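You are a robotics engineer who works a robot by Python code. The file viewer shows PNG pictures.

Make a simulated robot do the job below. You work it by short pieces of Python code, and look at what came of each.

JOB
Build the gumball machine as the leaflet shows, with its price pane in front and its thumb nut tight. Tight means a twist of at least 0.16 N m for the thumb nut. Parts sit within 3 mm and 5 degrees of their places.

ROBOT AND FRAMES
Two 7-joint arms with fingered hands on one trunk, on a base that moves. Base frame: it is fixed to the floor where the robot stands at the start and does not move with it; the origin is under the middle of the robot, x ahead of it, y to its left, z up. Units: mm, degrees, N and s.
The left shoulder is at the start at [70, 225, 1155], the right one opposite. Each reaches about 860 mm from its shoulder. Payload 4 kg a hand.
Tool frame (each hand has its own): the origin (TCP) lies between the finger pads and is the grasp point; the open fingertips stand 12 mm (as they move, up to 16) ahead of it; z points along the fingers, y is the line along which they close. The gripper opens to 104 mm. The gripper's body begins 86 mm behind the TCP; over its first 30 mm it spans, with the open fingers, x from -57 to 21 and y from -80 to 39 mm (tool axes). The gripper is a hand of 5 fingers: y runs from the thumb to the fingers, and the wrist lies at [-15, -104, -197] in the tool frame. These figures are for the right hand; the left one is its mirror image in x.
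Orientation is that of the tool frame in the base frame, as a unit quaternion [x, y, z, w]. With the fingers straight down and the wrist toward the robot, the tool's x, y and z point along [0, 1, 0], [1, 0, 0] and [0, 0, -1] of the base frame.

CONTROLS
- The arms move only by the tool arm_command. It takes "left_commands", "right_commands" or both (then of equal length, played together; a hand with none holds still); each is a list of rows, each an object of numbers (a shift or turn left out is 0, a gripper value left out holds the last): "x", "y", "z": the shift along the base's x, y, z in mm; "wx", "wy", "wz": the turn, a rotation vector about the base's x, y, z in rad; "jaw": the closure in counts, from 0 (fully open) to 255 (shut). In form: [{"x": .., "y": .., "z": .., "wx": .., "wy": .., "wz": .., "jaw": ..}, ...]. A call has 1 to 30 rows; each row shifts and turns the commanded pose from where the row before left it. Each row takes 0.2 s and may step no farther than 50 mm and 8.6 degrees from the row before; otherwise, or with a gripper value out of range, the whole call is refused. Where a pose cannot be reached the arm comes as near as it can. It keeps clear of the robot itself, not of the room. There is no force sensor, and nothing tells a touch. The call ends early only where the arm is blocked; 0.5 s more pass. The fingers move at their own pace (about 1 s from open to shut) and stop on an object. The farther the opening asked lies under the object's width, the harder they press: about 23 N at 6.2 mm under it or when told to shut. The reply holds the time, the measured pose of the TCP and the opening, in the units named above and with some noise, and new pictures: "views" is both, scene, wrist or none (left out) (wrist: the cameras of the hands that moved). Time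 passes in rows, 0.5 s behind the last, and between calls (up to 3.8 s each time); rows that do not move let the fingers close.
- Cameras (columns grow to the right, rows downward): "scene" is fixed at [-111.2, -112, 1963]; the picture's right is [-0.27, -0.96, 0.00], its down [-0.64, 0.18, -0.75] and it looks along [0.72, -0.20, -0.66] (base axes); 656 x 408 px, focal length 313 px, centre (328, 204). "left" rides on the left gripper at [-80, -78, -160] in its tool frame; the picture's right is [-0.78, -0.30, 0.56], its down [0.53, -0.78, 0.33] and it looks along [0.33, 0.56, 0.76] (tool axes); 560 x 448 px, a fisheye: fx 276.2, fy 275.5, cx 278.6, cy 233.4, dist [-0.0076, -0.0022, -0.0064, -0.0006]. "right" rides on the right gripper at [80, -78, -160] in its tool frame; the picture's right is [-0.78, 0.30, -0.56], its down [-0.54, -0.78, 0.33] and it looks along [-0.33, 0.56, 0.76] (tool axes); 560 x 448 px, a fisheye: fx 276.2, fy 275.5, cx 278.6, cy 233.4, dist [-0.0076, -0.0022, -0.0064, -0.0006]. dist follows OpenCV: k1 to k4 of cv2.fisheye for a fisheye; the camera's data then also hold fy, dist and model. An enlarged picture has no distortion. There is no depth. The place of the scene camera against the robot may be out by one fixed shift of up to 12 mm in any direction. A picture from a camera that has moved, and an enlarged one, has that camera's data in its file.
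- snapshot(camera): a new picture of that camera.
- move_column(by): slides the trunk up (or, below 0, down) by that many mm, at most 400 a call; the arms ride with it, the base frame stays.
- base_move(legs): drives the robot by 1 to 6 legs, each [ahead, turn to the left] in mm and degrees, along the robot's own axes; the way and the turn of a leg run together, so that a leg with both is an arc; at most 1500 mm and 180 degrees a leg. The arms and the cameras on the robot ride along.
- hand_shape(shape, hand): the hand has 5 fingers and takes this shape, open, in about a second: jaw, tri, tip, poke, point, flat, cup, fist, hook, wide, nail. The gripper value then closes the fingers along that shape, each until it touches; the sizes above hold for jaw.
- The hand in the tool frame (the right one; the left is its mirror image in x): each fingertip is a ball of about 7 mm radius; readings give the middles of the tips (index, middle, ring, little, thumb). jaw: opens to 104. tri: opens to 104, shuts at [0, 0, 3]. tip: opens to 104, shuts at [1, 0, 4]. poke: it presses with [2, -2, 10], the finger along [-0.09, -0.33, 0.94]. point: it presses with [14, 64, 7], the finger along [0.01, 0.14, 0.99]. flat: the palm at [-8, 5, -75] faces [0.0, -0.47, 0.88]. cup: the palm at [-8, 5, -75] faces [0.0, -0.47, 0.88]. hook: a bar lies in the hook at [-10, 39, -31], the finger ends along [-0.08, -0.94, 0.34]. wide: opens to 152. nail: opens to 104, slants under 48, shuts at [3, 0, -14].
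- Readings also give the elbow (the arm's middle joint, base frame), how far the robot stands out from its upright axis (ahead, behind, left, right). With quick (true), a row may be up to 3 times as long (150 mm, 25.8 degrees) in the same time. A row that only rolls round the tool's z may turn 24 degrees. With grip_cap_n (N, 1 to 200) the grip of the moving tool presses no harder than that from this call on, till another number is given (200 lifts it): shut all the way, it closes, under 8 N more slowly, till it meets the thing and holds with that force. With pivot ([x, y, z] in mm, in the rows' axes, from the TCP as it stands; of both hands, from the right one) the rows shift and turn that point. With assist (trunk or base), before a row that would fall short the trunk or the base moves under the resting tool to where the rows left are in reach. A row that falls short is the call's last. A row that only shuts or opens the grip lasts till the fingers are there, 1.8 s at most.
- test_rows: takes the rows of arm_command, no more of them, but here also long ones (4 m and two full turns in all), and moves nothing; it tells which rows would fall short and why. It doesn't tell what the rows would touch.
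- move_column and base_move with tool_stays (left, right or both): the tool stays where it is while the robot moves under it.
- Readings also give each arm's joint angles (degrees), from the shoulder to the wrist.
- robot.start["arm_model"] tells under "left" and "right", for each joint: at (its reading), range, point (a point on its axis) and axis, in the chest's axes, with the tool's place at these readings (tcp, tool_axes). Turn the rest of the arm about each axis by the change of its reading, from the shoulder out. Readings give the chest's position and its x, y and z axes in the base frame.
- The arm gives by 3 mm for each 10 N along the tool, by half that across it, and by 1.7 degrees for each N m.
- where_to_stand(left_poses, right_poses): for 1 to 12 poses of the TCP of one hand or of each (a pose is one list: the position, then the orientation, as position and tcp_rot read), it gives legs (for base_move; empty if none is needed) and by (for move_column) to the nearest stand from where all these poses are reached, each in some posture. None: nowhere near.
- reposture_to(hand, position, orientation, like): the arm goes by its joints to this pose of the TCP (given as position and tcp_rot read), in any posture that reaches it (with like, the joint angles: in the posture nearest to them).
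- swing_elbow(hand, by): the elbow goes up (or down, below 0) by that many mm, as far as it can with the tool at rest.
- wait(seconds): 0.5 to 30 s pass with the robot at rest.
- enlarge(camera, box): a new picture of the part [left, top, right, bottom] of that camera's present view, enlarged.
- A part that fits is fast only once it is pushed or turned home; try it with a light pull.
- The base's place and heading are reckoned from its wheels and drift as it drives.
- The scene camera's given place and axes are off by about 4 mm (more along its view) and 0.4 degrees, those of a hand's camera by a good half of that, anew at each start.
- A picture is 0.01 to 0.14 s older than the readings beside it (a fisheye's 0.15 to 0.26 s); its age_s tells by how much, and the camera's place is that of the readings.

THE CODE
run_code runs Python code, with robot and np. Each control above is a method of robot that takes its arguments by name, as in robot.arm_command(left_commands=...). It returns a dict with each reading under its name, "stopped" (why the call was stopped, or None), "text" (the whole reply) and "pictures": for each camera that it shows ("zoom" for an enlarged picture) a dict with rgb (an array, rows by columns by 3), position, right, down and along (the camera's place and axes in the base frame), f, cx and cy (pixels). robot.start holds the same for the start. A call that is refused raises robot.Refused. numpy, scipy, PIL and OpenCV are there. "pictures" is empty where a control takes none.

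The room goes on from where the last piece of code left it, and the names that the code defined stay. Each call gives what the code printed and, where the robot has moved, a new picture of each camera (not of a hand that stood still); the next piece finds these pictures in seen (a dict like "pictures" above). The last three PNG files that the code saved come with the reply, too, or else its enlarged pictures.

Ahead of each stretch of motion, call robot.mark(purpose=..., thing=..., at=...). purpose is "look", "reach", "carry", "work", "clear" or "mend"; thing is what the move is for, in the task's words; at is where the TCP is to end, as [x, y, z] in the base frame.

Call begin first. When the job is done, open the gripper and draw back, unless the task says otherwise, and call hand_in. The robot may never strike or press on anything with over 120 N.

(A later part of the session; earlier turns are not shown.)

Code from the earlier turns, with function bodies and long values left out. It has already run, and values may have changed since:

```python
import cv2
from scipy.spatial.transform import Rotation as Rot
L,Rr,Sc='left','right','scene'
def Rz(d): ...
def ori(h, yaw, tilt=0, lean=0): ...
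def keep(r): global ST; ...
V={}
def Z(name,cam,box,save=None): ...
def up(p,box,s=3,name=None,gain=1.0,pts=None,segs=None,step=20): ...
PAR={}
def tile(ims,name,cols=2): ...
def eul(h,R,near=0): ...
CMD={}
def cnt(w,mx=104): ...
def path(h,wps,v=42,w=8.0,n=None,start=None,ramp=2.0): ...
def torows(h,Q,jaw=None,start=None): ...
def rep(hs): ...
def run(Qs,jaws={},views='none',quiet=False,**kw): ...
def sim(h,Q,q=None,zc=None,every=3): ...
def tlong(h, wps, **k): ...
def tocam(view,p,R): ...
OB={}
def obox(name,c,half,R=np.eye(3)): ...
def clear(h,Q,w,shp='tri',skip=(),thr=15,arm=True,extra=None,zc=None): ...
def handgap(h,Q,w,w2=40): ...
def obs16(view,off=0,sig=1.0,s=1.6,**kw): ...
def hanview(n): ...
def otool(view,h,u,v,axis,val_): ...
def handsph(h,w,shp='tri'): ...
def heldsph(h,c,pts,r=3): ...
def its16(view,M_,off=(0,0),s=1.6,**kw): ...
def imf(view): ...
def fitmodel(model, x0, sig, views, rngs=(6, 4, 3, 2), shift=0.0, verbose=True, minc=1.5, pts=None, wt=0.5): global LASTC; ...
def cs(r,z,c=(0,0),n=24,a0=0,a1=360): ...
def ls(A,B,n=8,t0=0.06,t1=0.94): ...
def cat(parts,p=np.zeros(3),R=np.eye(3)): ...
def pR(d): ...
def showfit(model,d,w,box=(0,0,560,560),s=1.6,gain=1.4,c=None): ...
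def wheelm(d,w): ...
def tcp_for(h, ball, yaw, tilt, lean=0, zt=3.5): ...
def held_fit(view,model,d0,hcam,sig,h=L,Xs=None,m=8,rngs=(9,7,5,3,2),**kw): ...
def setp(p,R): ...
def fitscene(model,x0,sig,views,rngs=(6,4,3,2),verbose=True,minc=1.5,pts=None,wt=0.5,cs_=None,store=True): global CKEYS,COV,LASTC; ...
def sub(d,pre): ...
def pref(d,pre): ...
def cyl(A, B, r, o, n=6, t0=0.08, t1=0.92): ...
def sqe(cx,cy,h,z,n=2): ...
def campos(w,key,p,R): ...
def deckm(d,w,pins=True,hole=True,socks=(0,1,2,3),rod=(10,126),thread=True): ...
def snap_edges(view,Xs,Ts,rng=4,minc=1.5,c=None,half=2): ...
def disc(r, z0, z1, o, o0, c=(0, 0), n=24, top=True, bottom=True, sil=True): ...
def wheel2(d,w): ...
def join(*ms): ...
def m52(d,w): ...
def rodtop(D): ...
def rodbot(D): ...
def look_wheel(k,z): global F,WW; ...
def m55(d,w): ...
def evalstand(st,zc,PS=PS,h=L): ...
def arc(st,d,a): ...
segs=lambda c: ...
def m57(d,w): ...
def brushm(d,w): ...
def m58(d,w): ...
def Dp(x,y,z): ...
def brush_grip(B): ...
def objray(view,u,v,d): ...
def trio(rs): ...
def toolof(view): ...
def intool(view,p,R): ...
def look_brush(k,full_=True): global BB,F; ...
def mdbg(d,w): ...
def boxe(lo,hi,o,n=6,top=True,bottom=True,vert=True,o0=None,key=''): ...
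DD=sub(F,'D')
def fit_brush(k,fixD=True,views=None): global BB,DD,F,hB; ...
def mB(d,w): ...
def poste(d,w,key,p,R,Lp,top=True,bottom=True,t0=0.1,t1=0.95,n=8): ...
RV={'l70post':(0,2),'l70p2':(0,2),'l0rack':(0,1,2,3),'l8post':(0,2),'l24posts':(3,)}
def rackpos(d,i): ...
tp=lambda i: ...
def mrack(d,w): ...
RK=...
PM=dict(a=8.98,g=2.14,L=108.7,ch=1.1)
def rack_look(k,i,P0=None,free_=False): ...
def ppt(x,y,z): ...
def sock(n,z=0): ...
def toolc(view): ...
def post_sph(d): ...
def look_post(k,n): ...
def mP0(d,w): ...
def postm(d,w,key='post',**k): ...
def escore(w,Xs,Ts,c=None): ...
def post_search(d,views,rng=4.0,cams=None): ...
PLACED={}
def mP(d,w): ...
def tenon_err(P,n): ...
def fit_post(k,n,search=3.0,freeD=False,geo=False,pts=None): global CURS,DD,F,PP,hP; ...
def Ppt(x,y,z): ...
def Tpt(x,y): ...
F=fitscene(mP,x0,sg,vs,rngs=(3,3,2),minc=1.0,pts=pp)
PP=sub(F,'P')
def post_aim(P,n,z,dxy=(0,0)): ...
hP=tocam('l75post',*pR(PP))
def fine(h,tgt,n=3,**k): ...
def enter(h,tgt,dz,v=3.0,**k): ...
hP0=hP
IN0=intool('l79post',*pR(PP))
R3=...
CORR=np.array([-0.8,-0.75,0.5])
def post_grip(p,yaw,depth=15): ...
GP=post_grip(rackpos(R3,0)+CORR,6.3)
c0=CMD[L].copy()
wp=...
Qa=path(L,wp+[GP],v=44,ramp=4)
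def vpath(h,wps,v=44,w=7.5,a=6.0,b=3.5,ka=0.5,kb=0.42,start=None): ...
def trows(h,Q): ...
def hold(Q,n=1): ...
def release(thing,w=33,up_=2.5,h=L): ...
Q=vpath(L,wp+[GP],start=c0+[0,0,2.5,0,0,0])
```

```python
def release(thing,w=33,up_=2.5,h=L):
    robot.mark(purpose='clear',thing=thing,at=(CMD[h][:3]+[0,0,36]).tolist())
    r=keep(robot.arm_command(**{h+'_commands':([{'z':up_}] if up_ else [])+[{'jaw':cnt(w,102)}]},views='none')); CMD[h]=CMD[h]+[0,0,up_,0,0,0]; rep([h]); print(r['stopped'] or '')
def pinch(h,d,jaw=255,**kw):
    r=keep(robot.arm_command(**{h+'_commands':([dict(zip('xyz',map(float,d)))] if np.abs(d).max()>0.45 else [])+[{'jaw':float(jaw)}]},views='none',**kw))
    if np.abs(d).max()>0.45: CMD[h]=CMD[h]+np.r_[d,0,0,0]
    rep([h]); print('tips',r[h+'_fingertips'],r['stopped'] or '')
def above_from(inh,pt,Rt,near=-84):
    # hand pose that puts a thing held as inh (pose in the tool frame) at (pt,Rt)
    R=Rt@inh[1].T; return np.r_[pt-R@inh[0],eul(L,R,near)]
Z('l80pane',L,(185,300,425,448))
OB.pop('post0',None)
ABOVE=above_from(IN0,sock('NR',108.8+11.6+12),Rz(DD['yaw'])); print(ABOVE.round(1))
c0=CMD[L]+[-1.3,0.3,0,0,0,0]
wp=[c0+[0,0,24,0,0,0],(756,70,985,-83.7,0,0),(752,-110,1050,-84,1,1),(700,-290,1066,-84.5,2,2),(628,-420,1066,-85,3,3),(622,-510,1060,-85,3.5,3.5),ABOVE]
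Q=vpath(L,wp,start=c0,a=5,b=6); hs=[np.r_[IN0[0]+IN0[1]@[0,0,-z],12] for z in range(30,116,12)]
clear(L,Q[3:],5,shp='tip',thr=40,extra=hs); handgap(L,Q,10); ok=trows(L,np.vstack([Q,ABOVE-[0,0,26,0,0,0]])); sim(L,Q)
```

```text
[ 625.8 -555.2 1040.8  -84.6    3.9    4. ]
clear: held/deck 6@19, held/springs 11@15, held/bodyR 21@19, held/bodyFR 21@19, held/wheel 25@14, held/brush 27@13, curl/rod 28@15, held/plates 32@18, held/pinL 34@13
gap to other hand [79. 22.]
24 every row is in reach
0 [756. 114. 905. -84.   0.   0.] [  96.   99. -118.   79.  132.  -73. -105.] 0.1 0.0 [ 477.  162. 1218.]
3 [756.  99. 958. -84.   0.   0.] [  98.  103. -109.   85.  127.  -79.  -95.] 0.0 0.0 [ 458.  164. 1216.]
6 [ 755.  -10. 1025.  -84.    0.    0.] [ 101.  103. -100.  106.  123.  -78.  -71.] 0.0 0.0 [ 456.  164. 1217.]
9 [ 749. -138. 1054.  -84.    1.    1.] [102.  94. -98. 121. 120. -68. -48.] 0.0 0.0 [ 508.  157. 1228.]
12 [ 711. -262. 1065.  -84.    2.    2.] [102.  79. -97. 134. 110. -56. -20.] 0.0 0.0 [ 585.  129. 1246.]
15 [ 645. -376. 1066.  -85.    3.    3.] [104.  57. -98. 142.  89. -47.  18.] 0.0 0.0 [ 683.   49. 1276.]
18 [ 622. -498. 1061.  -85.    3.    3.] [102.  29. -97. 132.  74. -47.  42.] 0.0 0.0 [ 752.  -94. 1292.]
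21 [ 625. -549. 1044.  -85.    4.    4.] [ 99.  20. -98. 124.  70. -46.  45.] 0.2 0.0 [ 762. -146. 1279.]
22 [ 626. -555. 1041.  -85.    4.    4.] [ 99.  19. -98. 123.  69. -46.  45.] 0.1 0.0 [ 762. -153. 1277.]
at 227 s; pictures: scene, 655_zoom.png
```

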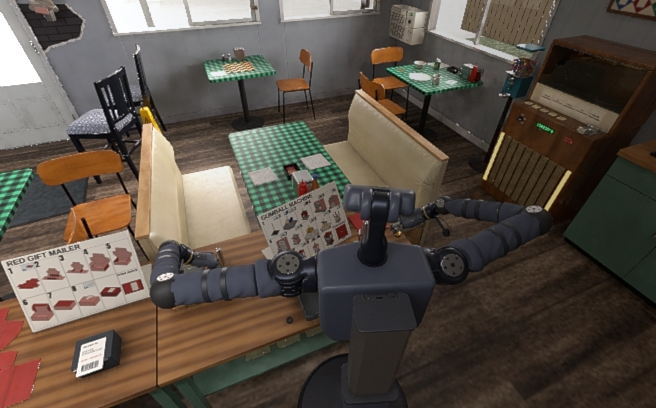

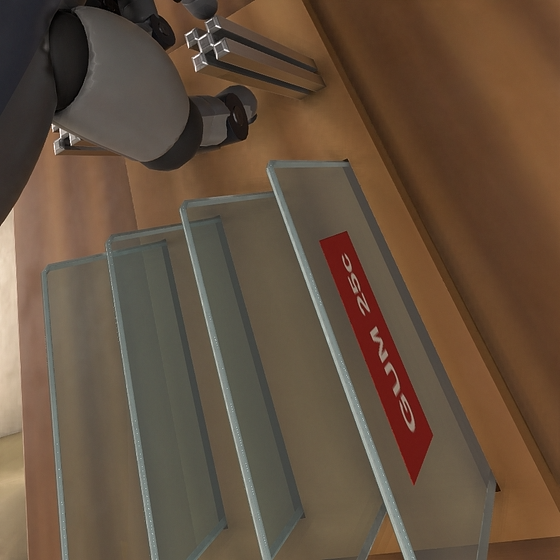

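```python
wp=[c0+[0,0,24,0,0,0],(756,70,985,-83.7,0,0),(752,-110,1058,-84,1,1),(705,-295,1086,-84.5,2,2),(634,-430,1088,-85,3,3),(622,-520,1072,-85,3.5,3.5),ABOVE+[0,0,3,0,0,0]]
Q=vpath(L,wp,start=c0,a=5,b=6); clear(L,Q[3:],5,shp='tip',thr=35,extra=hs)
if trows(L,np.vstack([Q,ABOVE-[0,0,26,0,0,0]])):
    pinch(L,[-1.3,0.3,0])
    robot.mark(purpose='carry',thing='second post',at=sock('NR',97).tolist())
    run({L:hold(Q)})
    hP=hP0; e=fit_post(81,'NR',search=5.1,freeD=True)
```

```text
clear: held/deck 9@20, held/springs 19@16, held/bodyR 24@20, held/bodyFR 24@20, held/brush 31@14, held/wheel 34@18, held/pinL 34@14, held/plates 35@20
25 every row is in reach
left at [755.6 113.  897.3 -83.8   0.    0.3] err [-0.4 -1.5 -1.1 -0.1  0.   0.3] w 9.5 q [  96.   98. -119.   79.  134.  -72. -106.] elb [ 480.  161. 1219.] zc 1230.5
tips [[-0.4, 7.5, 3.3], [8.6, -4.0, -51.9], [24.6, -6.7, -59.7], [34.6, -8.1, -66.1], [-1.6, -10.4, 1.2]] 
left at [ 627.7 -556.2 1042.8  -84.8    4.     4. ] err [ 1.9 -1.  -1.  -0.2  0.1 -0. ] w 4.7 q [ 102.   18. -101.  123.   70.  -43.   46.] elb [ 761. -156. 1297.] zc 1231.6
search [1327.2    3.9   -0.6]
Px=626.33±0.26 Py=-556.69±0.32 Pz=1057.64±0.30 Prx=2.77±0.17 Pry=-1.00±0.14 Pyaw=0.08±0.62
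  cams {'st100left': [0.03, -0.33, -0.72, 0.03, -0.06, -0.16], 'st100right': [-0.14, 0.24, -0.01, 0.1, 0.03, -0.04]} n [26, 32, 66, 37, 39, 78] med 0.36 pts 
tenon tip - socket [ 1.34  5.58 17.59] tilt 2.77 -1.0 yaw -6.26
at 234 s; pictures: scene, left, a.png
```

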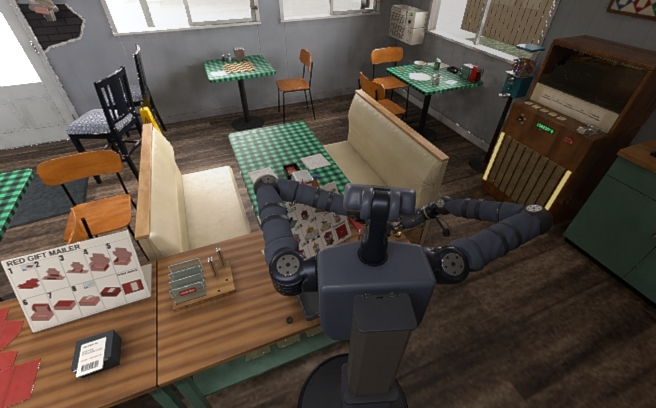

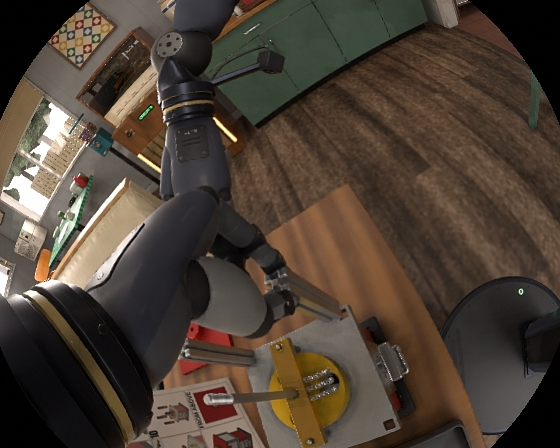

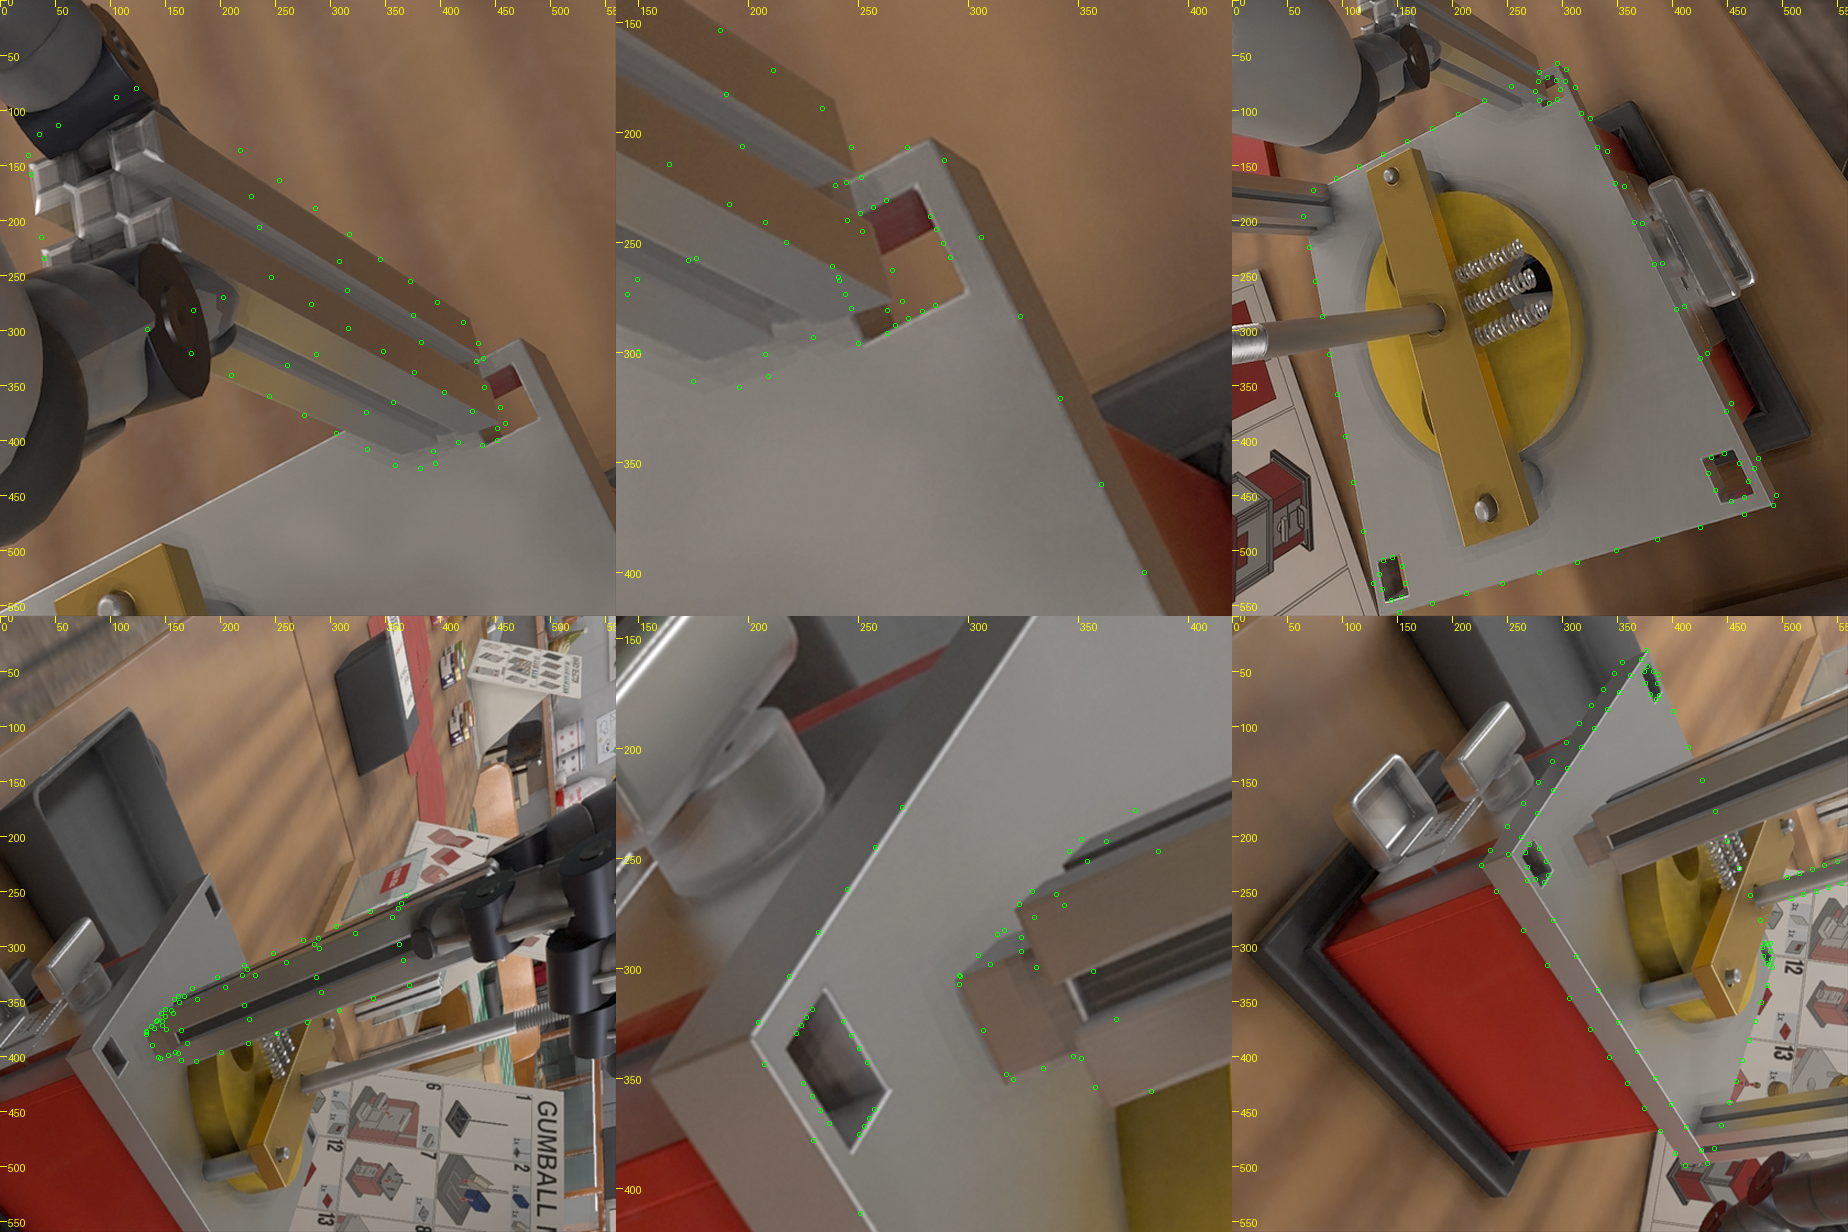

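```python
tile([up(V['l81post'],(0,60,560,480),1.6,gain=1.5,step=20),up(V['r81post'],(100,150,560,495),1.95,gain=1.5,step=20),up(V['l81sock'],(140,140,340,340),4,gain=1.5,step=20),up(V['r81sock'],(200,200,400,400),4,gain=1.5,step=20)],'a.png')
```

```text
at 234 s; pictures: a.png
```

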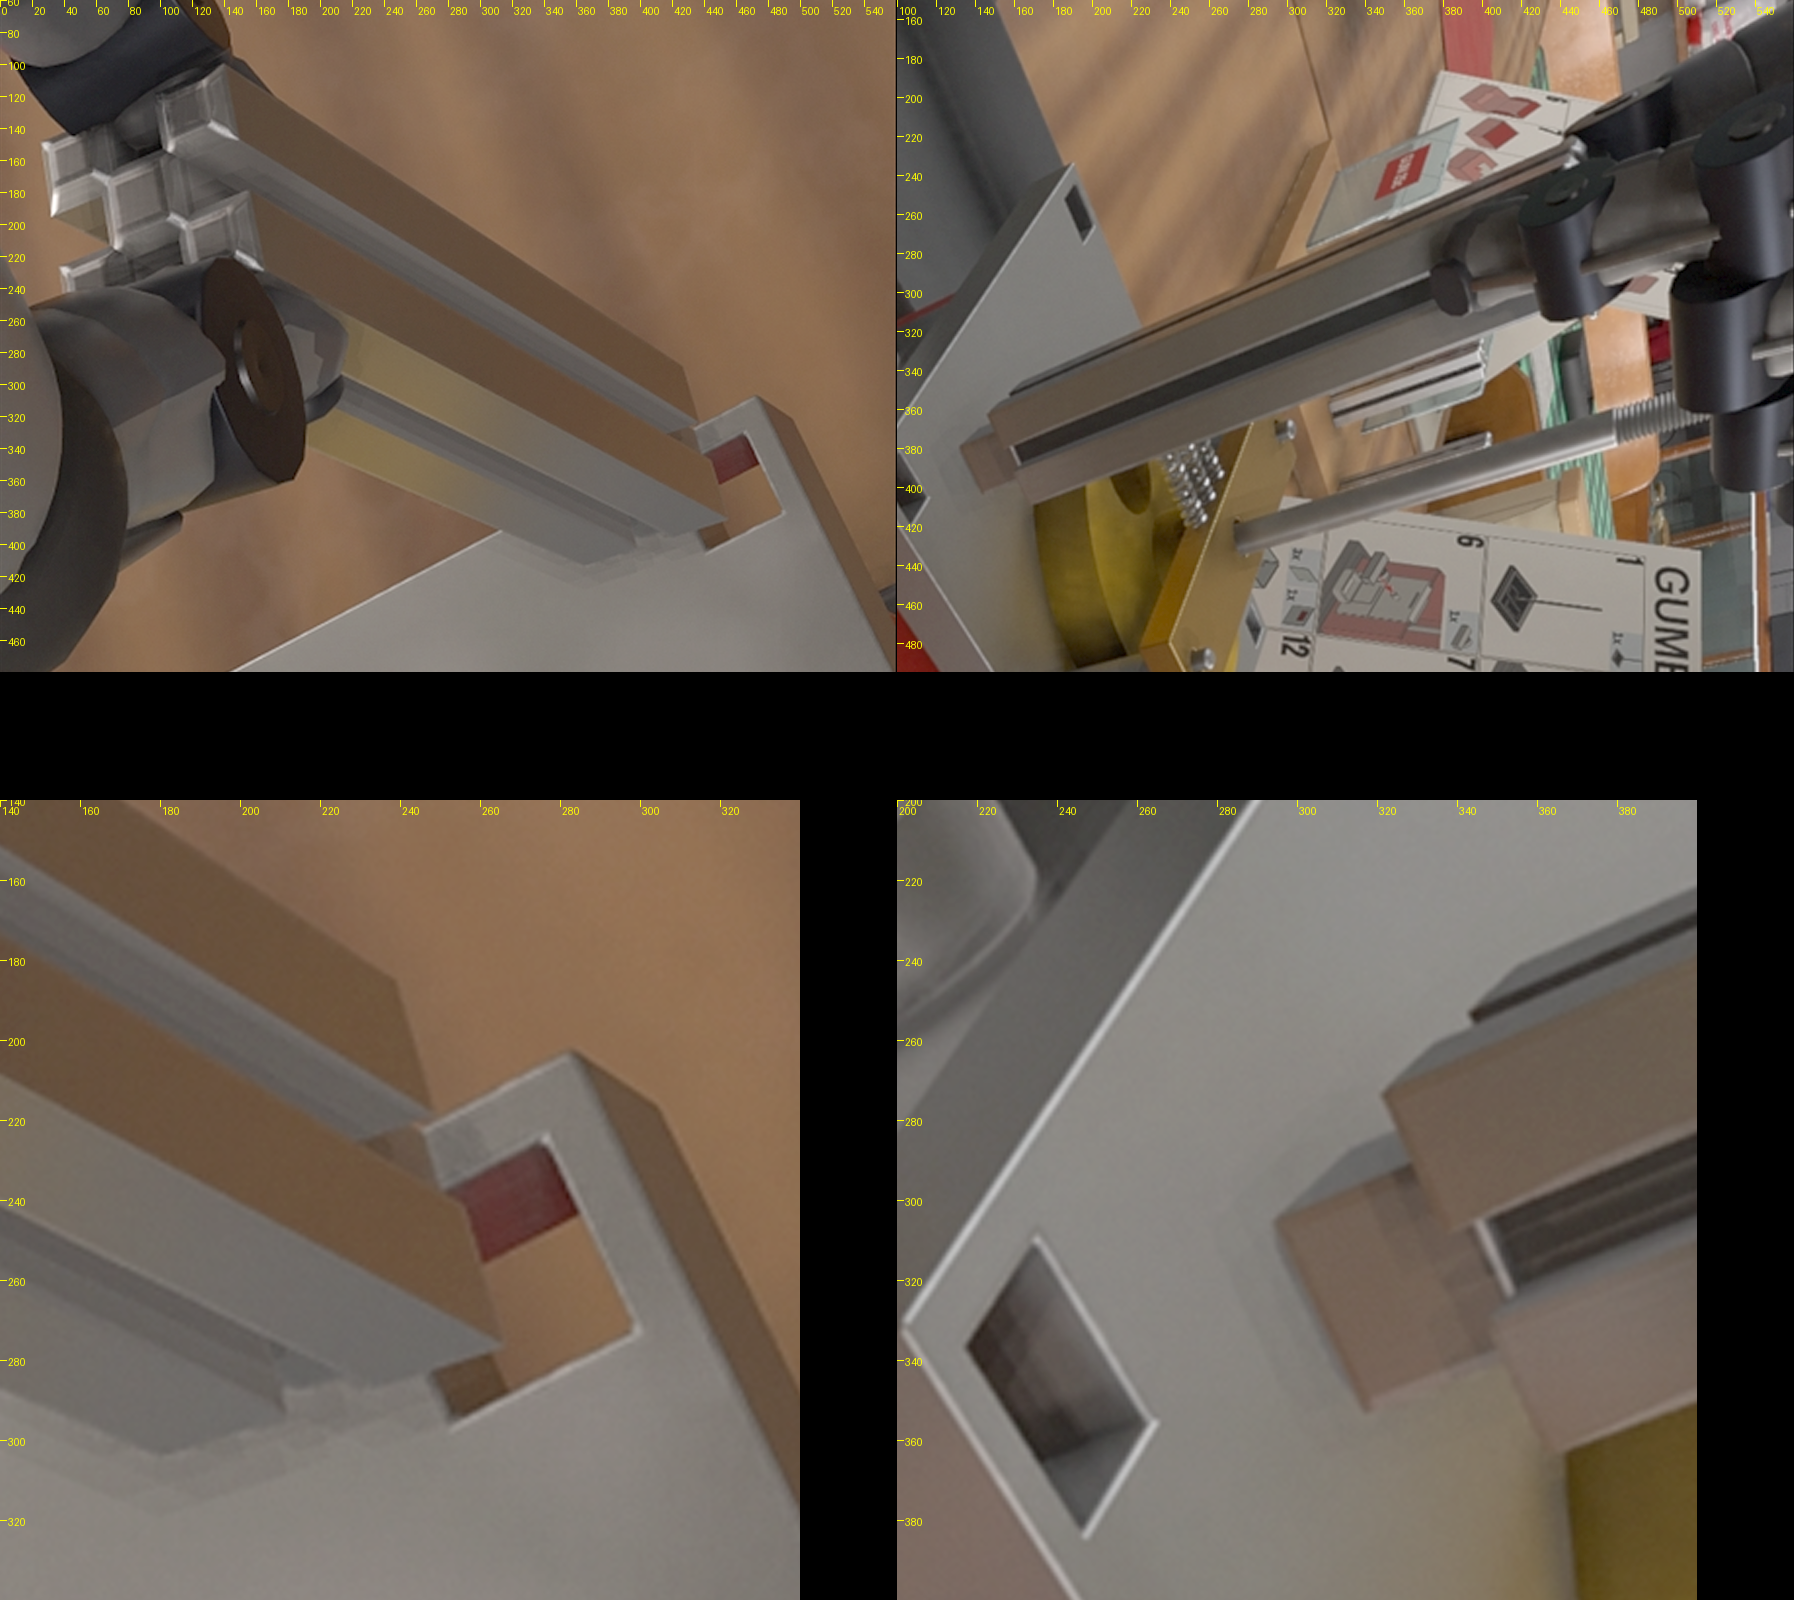

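```python
def refit_post(k,n,pp):
    global F,PP,hP
    vs=[f'{h}{k}{t}' for h in 'lr' for t in('post','sock','deck')]
    for c in (f"st{V[vs[0]]['st']}left",f"st{V[vs[0]]['st']}right"):
        for i in range(6): PAR[f'{c}.{i}'][0]=0
    x0=pref(DD,'D'); fitscene(mP,x0,{k_:0.02 for k_ in x0},[vs[2],vs[5]],rngs=(7,4,3,2),verbose=False)
    x0={**pref(DD,'D'),**pref(PP,'P')}; sg={**{k_:0.02 for k_ in x0},**pref(dict(x=4,y=4,z=4,rx=4,ry=4,yaw=8),'P')}
    F=fitscene(mP,x0,sg,[],rngs=(0,),pts=pp,store=False,verbose=False,cs_=(0.6,0.15))
    F=fitscene(mP,{**F,**pref(DD,'D')},sg,vs,rngs=(5,4,3,2),minc=1.0,pts=pp); PP=sub(F,'P'); hP=tocam(vs[0],*pR(PP)); e=tenon_err(PP,n)
    tile([showfit(mP,F,vs[0],s=1.1),showfit(mP,F,vs[1],box=(140,140,420,420),s=2.2),showfit(mP,F,vs[2],s=1.1),showfit(mP,F,vs[3],s=1.1),showfit(mP,F,vs[4],box=(140,140,420,420),s=2.2),showfit(mP,F,vs[5],s=1.1)],'a.png',cols=3)
pp=[('l81post',Ppt(0,0,0),(86,183)),('l81sock',Ppt(-1,-1,1),(239,185)),('l81sock',Ppt(-1,1,1),(265.5,276.5)),('l81sock',Ppt(1,1,1),(181,303.5)),
    ('r81sock',Ppt(-1,-1,1),(321,273.5)),('r81sock',Ppt(-1,1,1),(354,241.5)),('r81sock',Ppt(1,-1,1),(365,363.5)),('r81sock',Tpt(-1,-1),(294,305.5)),('r81sock',Tpt(1,-1),(317.5,353.5))]
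refit_post(81,'NR',pp); print([a.round(3) for a in intool('l81post',*pR(PP))],[a.round(3) for a in IN0])
```

```text
Px=626.56±0.22 Py=-552.78±0.25 Pz=1059.06±0.17 Prx=-0.61±0.11 Pry=-0.80±0.10 Pyaw=-2.30±0.27
  cams {'st100left': [-0.23, -0.34, -1.18, -0.02, -0.09, -0.15], 'st100right': [-0.15, 0.33, -0.08, 0.1, -0.01, 0.02]} n [42, 61, 68, 45, 54, 82] med 0.29 pts [-0.7  0.4  0.3 -0.2  1.6  0.3 -1.3  1.1  0.4  0.3  1.6 -0.4 -1.6  0.9  0.1  0.7 -0.1  0.6]
tenon tip - socket [ 1.17  2.4  18.87] tilt -0.61 -0.8 yaw -8.64
[array([ -1.33,  -2.42, -14.67]), array([[ 0.99,  0.12, -0.08],
       [ 0.13, -0.99,  0.06],
       [-0.07, -0.06, -0.99]])] [array([ -0.94,   0.99, -11.63]), array([[ 1.  , -0.01, -0.07],
       [-0.  , -1.  ,  0.07],
       [-0.07, -0.07, -0.99]])]
at 234 s; pictures: a.png
```

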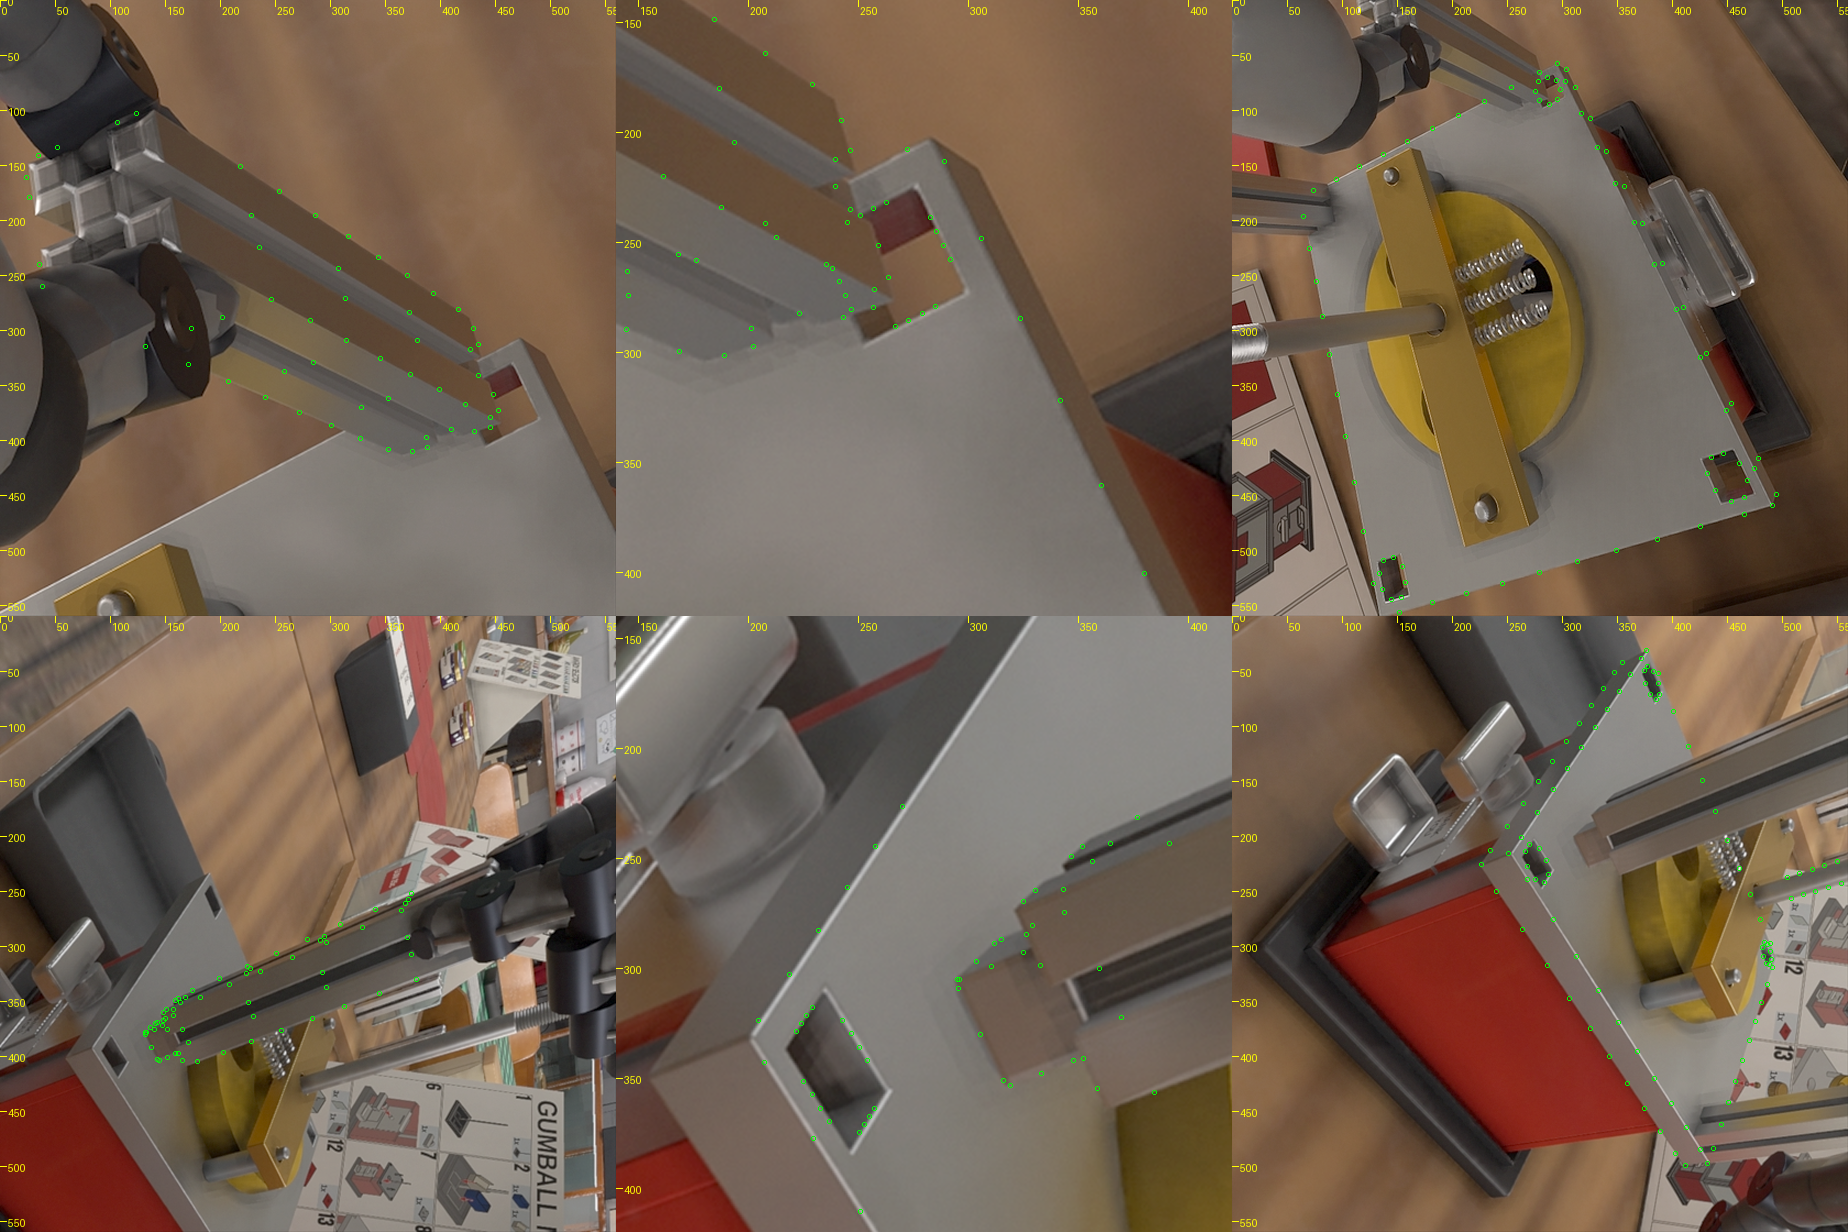

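```python
a,b=V['r77deck'],V['r81deck']
for name,(x0_,y0_,x1_,y1_) in dict(NLcorner=(350,25,400,90),base=(10,270,90,340),FRcorner=(390,470,440,520),handle=(190,80,270,180)).items():
    A=cv2.cvtColor(a['rgb'],cv2.COLOR_RGB2GRAY)[y0_:y1_,x0_:x1_].astype(np.float32); B_=cv2.cvtColor(b['rgb'],cv2.COLOR_RGB2GRAY)[y0_:y1_,x0_:x1_].astype(np.float32)
    M=np.eye(2,3,dtype=np.float32); 
    try: cc,M=cv2.findTransformECC(A,B_,M,cv2.MOTION_TRANSLATION); print(name,M[:,2].round(2),round(cc,3))
    except Exception as e: print(name,'fail')
print({k:round(DD[k],2) for k in('x','y','z','yaw')})
tgt=post_aim(PP,'NR',3); print(tgt.round(2))
fine(L,tgt,n=4)
e=fit_post(82,'NR',search=1.2,freeD=True); print({k:round(DD[k],2) for k in('x','y','z','yaw')})
```

```text
NLcorner [-1.22 -1.56] 0.992
base [0.31 0.28] 0.99
FRcorner [ 0.49 -0.54] 0.857
handle [0.12 0.39] 0.995
{'x': 685.3, 'y': -483.69, 'z': 919.78, 'yaw': 6.34}
[ 626.42 -558.69 1027.95  -75.9     4.6     3.3 ]
left at [ 628.5 -559.9 1030.9  -75.8    4.4    3.8] err [ 2.1 -1.2  2.9  0.1 -0.2  0.5] w 3.7 q [  99.   16. -101.  124.   60.  -49.   61.] elb [ 764. -165. 1280.] zc 1231.7
search [1793.2    0.3   -1.2]
Px=626.36±0.22 Py=-557.50±0.28 Pz=1043.88±0.35 Prx=-0.81±0.13 Pry=-1.49±0.12 Pyaw=4.10±0.33
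  cams {'st101left': [0.4, 0.14, 0.47, -0.04, -0.06, 0.01], 'st101right': [0.5, 0.14, 0.27, 0.07, -0.1, -0.09]} n [49, 60, 59, 36, 48, 77] med 0.27 pts 
tenon tip - socket [ 3.04 -2.59  3.58] tilt -0.81 -1.49 yaw -2.38
{'x': 684.5, 'y': -483.7, 'z': 919.92, 'yaw': 6.48}
at 235 s; pictures: scene, left, a.png
```

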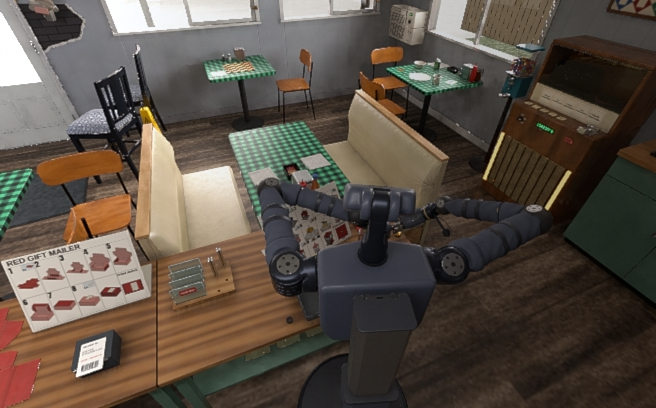

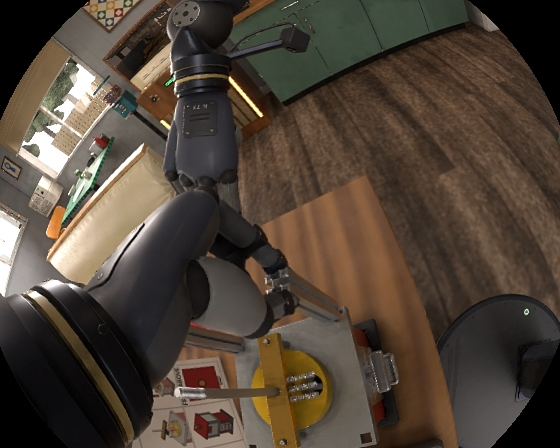

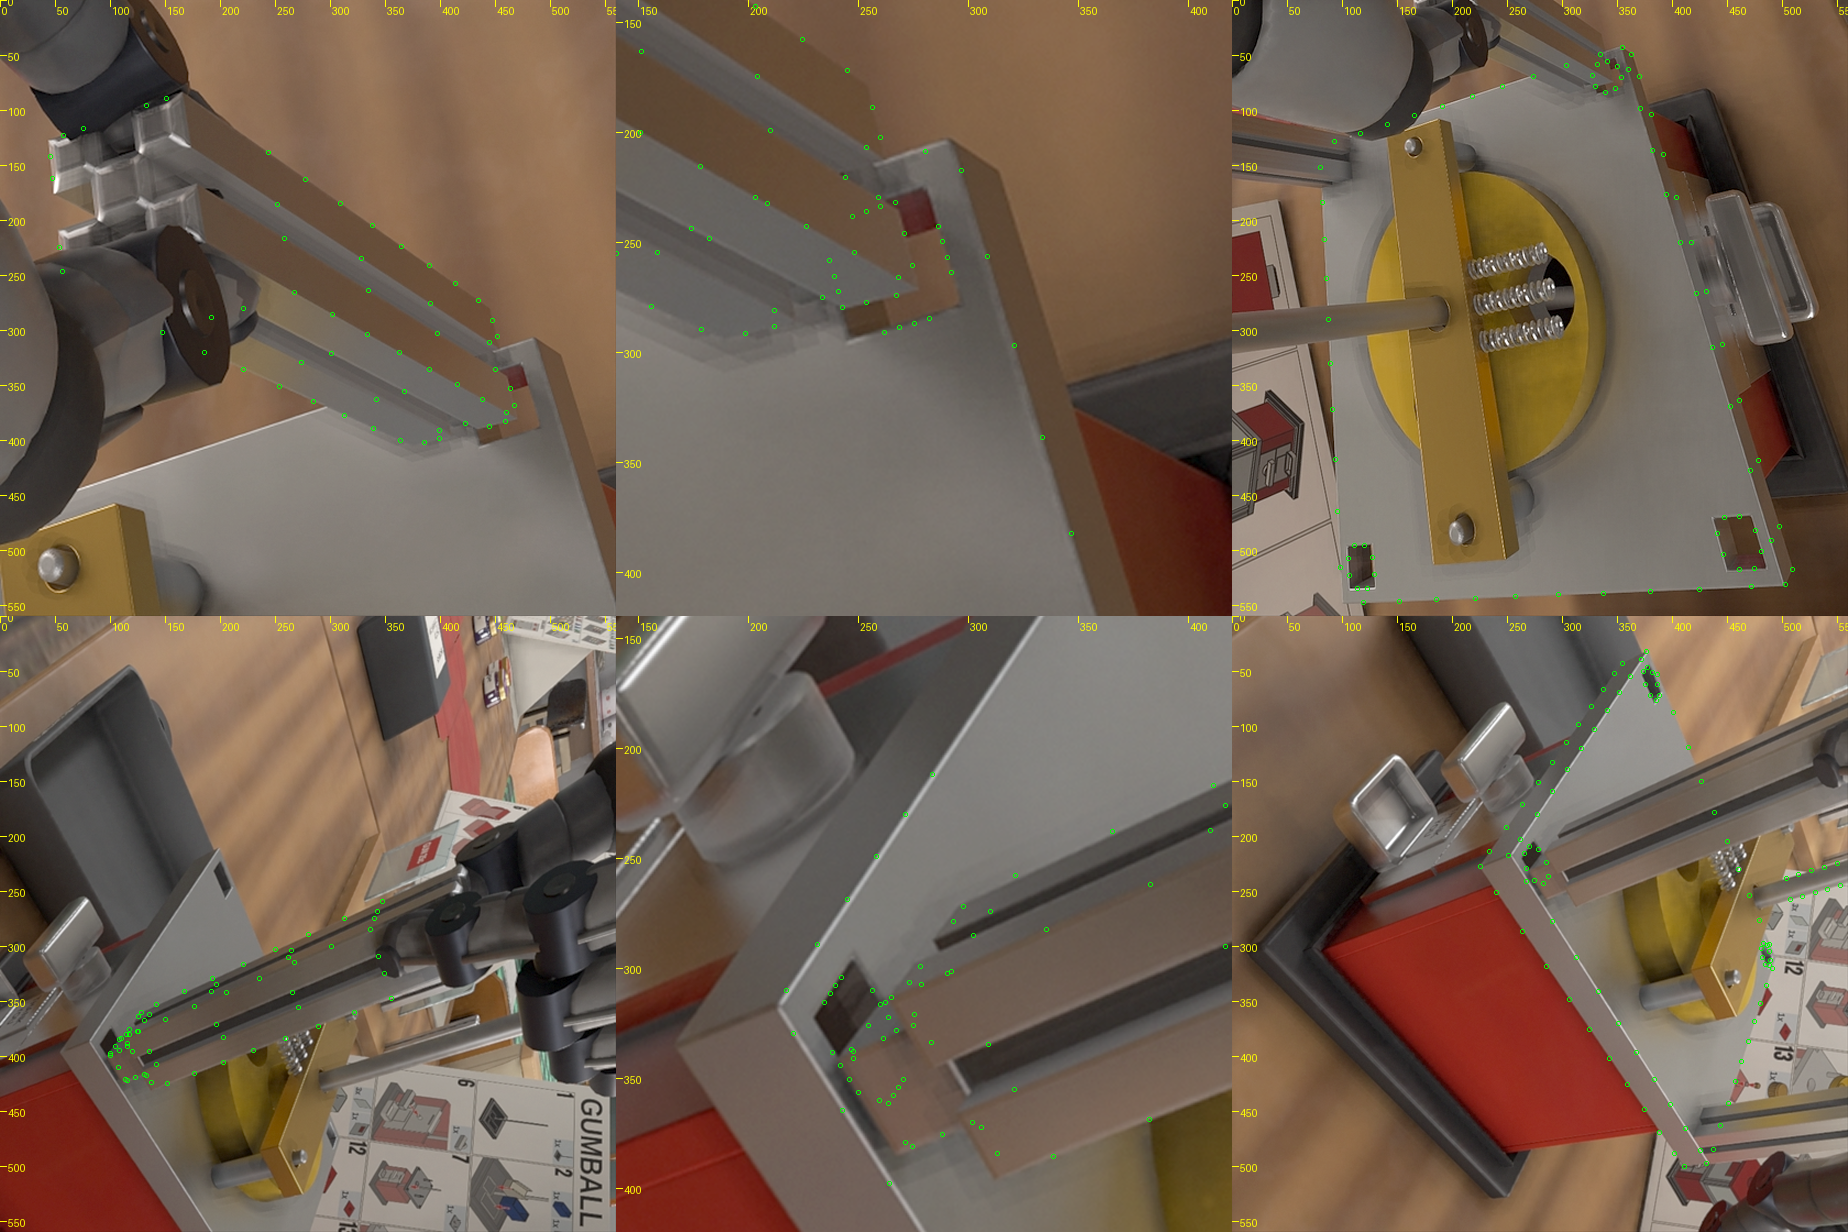

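```python
tgt=post_aim(PP,'NR',2.5); print(tgt.round(2))
fine(L,tgt,n=3)
e=fit_post(83,'NR',search=1.2)
```

```text
[ 626.06 -557.48 1026.91  -73.45    5.85    2.15]
left at [ 627.1 -558.4 1030.8  -73.4    5.7    2.6] err [ 1.  -0.9  3.9  0.1 -0.1  0.5] w 1.0 q [  99.   16. -100.  124.   61.  -51.   63.] elb [ 764. -167. 1279.] zc 1232.2
search [1474.3   -0.3   -1.2]
Px=626.13±0.21 Py=-556.29±0.26 Pz=1042.02±0.24 Prx=-1.06±0.13 Pry=-1.85±0.12 Pyaw=6.25±0.31
  cams {'st102left': [-0.31, -0.43, -0.02, -0.14, 0.02, -0.08], 'st102right': [0.36, 0.13, 0.18, 0.08, -0.11, -0.05]} n [47, 58, 55, 49, 55, 80] med 0.23 pts 
tenon tip - socket [ 3.55 -1.92  1.75] tilt -1.06 -1.85 yaw -0.23
at 237 s; pictures: scene, a.png
```

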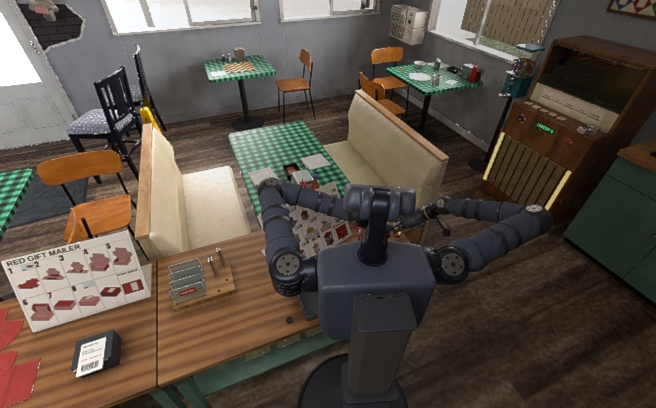

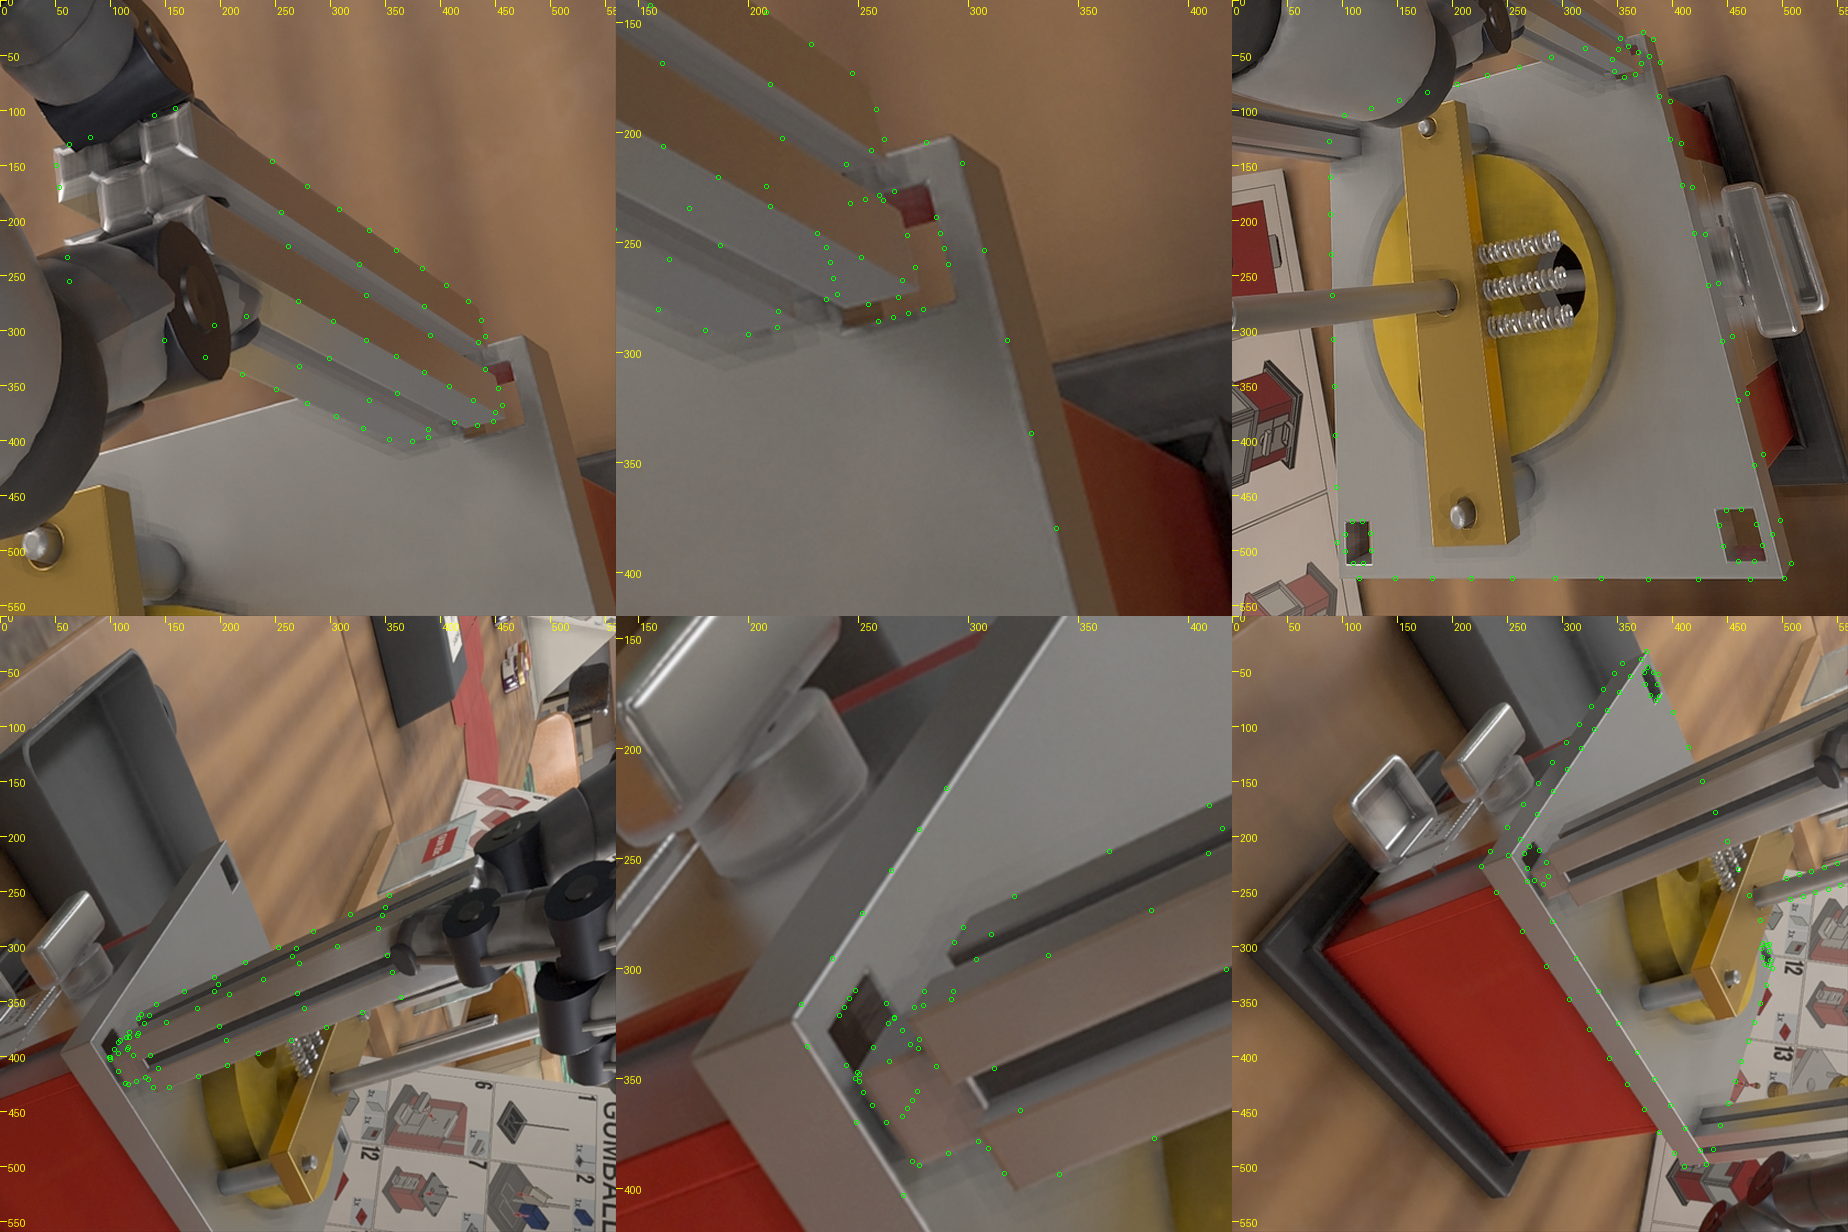

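```python
robot.mark(purpose='mend',thing='second post',at=(CMD[L][:3]+[0,0,6]).tolist())
fine(L,CMD[L]+[0,0,6.5,0,0,0],n=3)
e=fit_post(84,'NR',search=3,freeD=True); print([a.round(3) for a in intool('l84post',*pR(PP))],ST['left_fingertips'])
```

```text
left at [ 626.9 -559.2 1033.6  -73.3    5.7    2.2] err [ 0.8 -1.7  0.2  0.1 -0.2  0. ] w 0.1 q [ 100.   16. -100.  124.   62.  -51.   63.] elb [ 763. -168. 1286.] zc 1231.6
search [1638.7   -1.2   -3. ]
Px=625.97±0.27 Py=-553.85±0.28 Pz=1046.45±0.28 Prx=-2.34±0.16 Pry=-4.70±0.16 Pyaw=4.29±0.44
  cams {'st103left': [-0.13, -0.18, 0.28, -0.09, -0.0, 0.01], 'st103right': [-0.24, -0.21, -0.19, -0.04, 0.04, 0.04]} n [25, 37, 60, 34, 45, 68] med 0.24 pts 
tenon tip - socket [ 8.96 -3.04  6.41] tilt -2.34 -4.7 yaw -2.26
[array([ -1.17,  -3.7 , -13.06]), array([[ 0.96,  0.22, -0.16],
       [ 0.22, -0.98, -0.02],
       [-0.16, -0.01, -0.99]])] [[-3.6, 4.4, 3.8], [8.5, -2.7, -58.7], [25.3, -4.4, -65.5], [36.7, -4.7, -70.9], [1.4, -9.9, 3.5]]
at 238 s; pictures: scene, left, a.png
```

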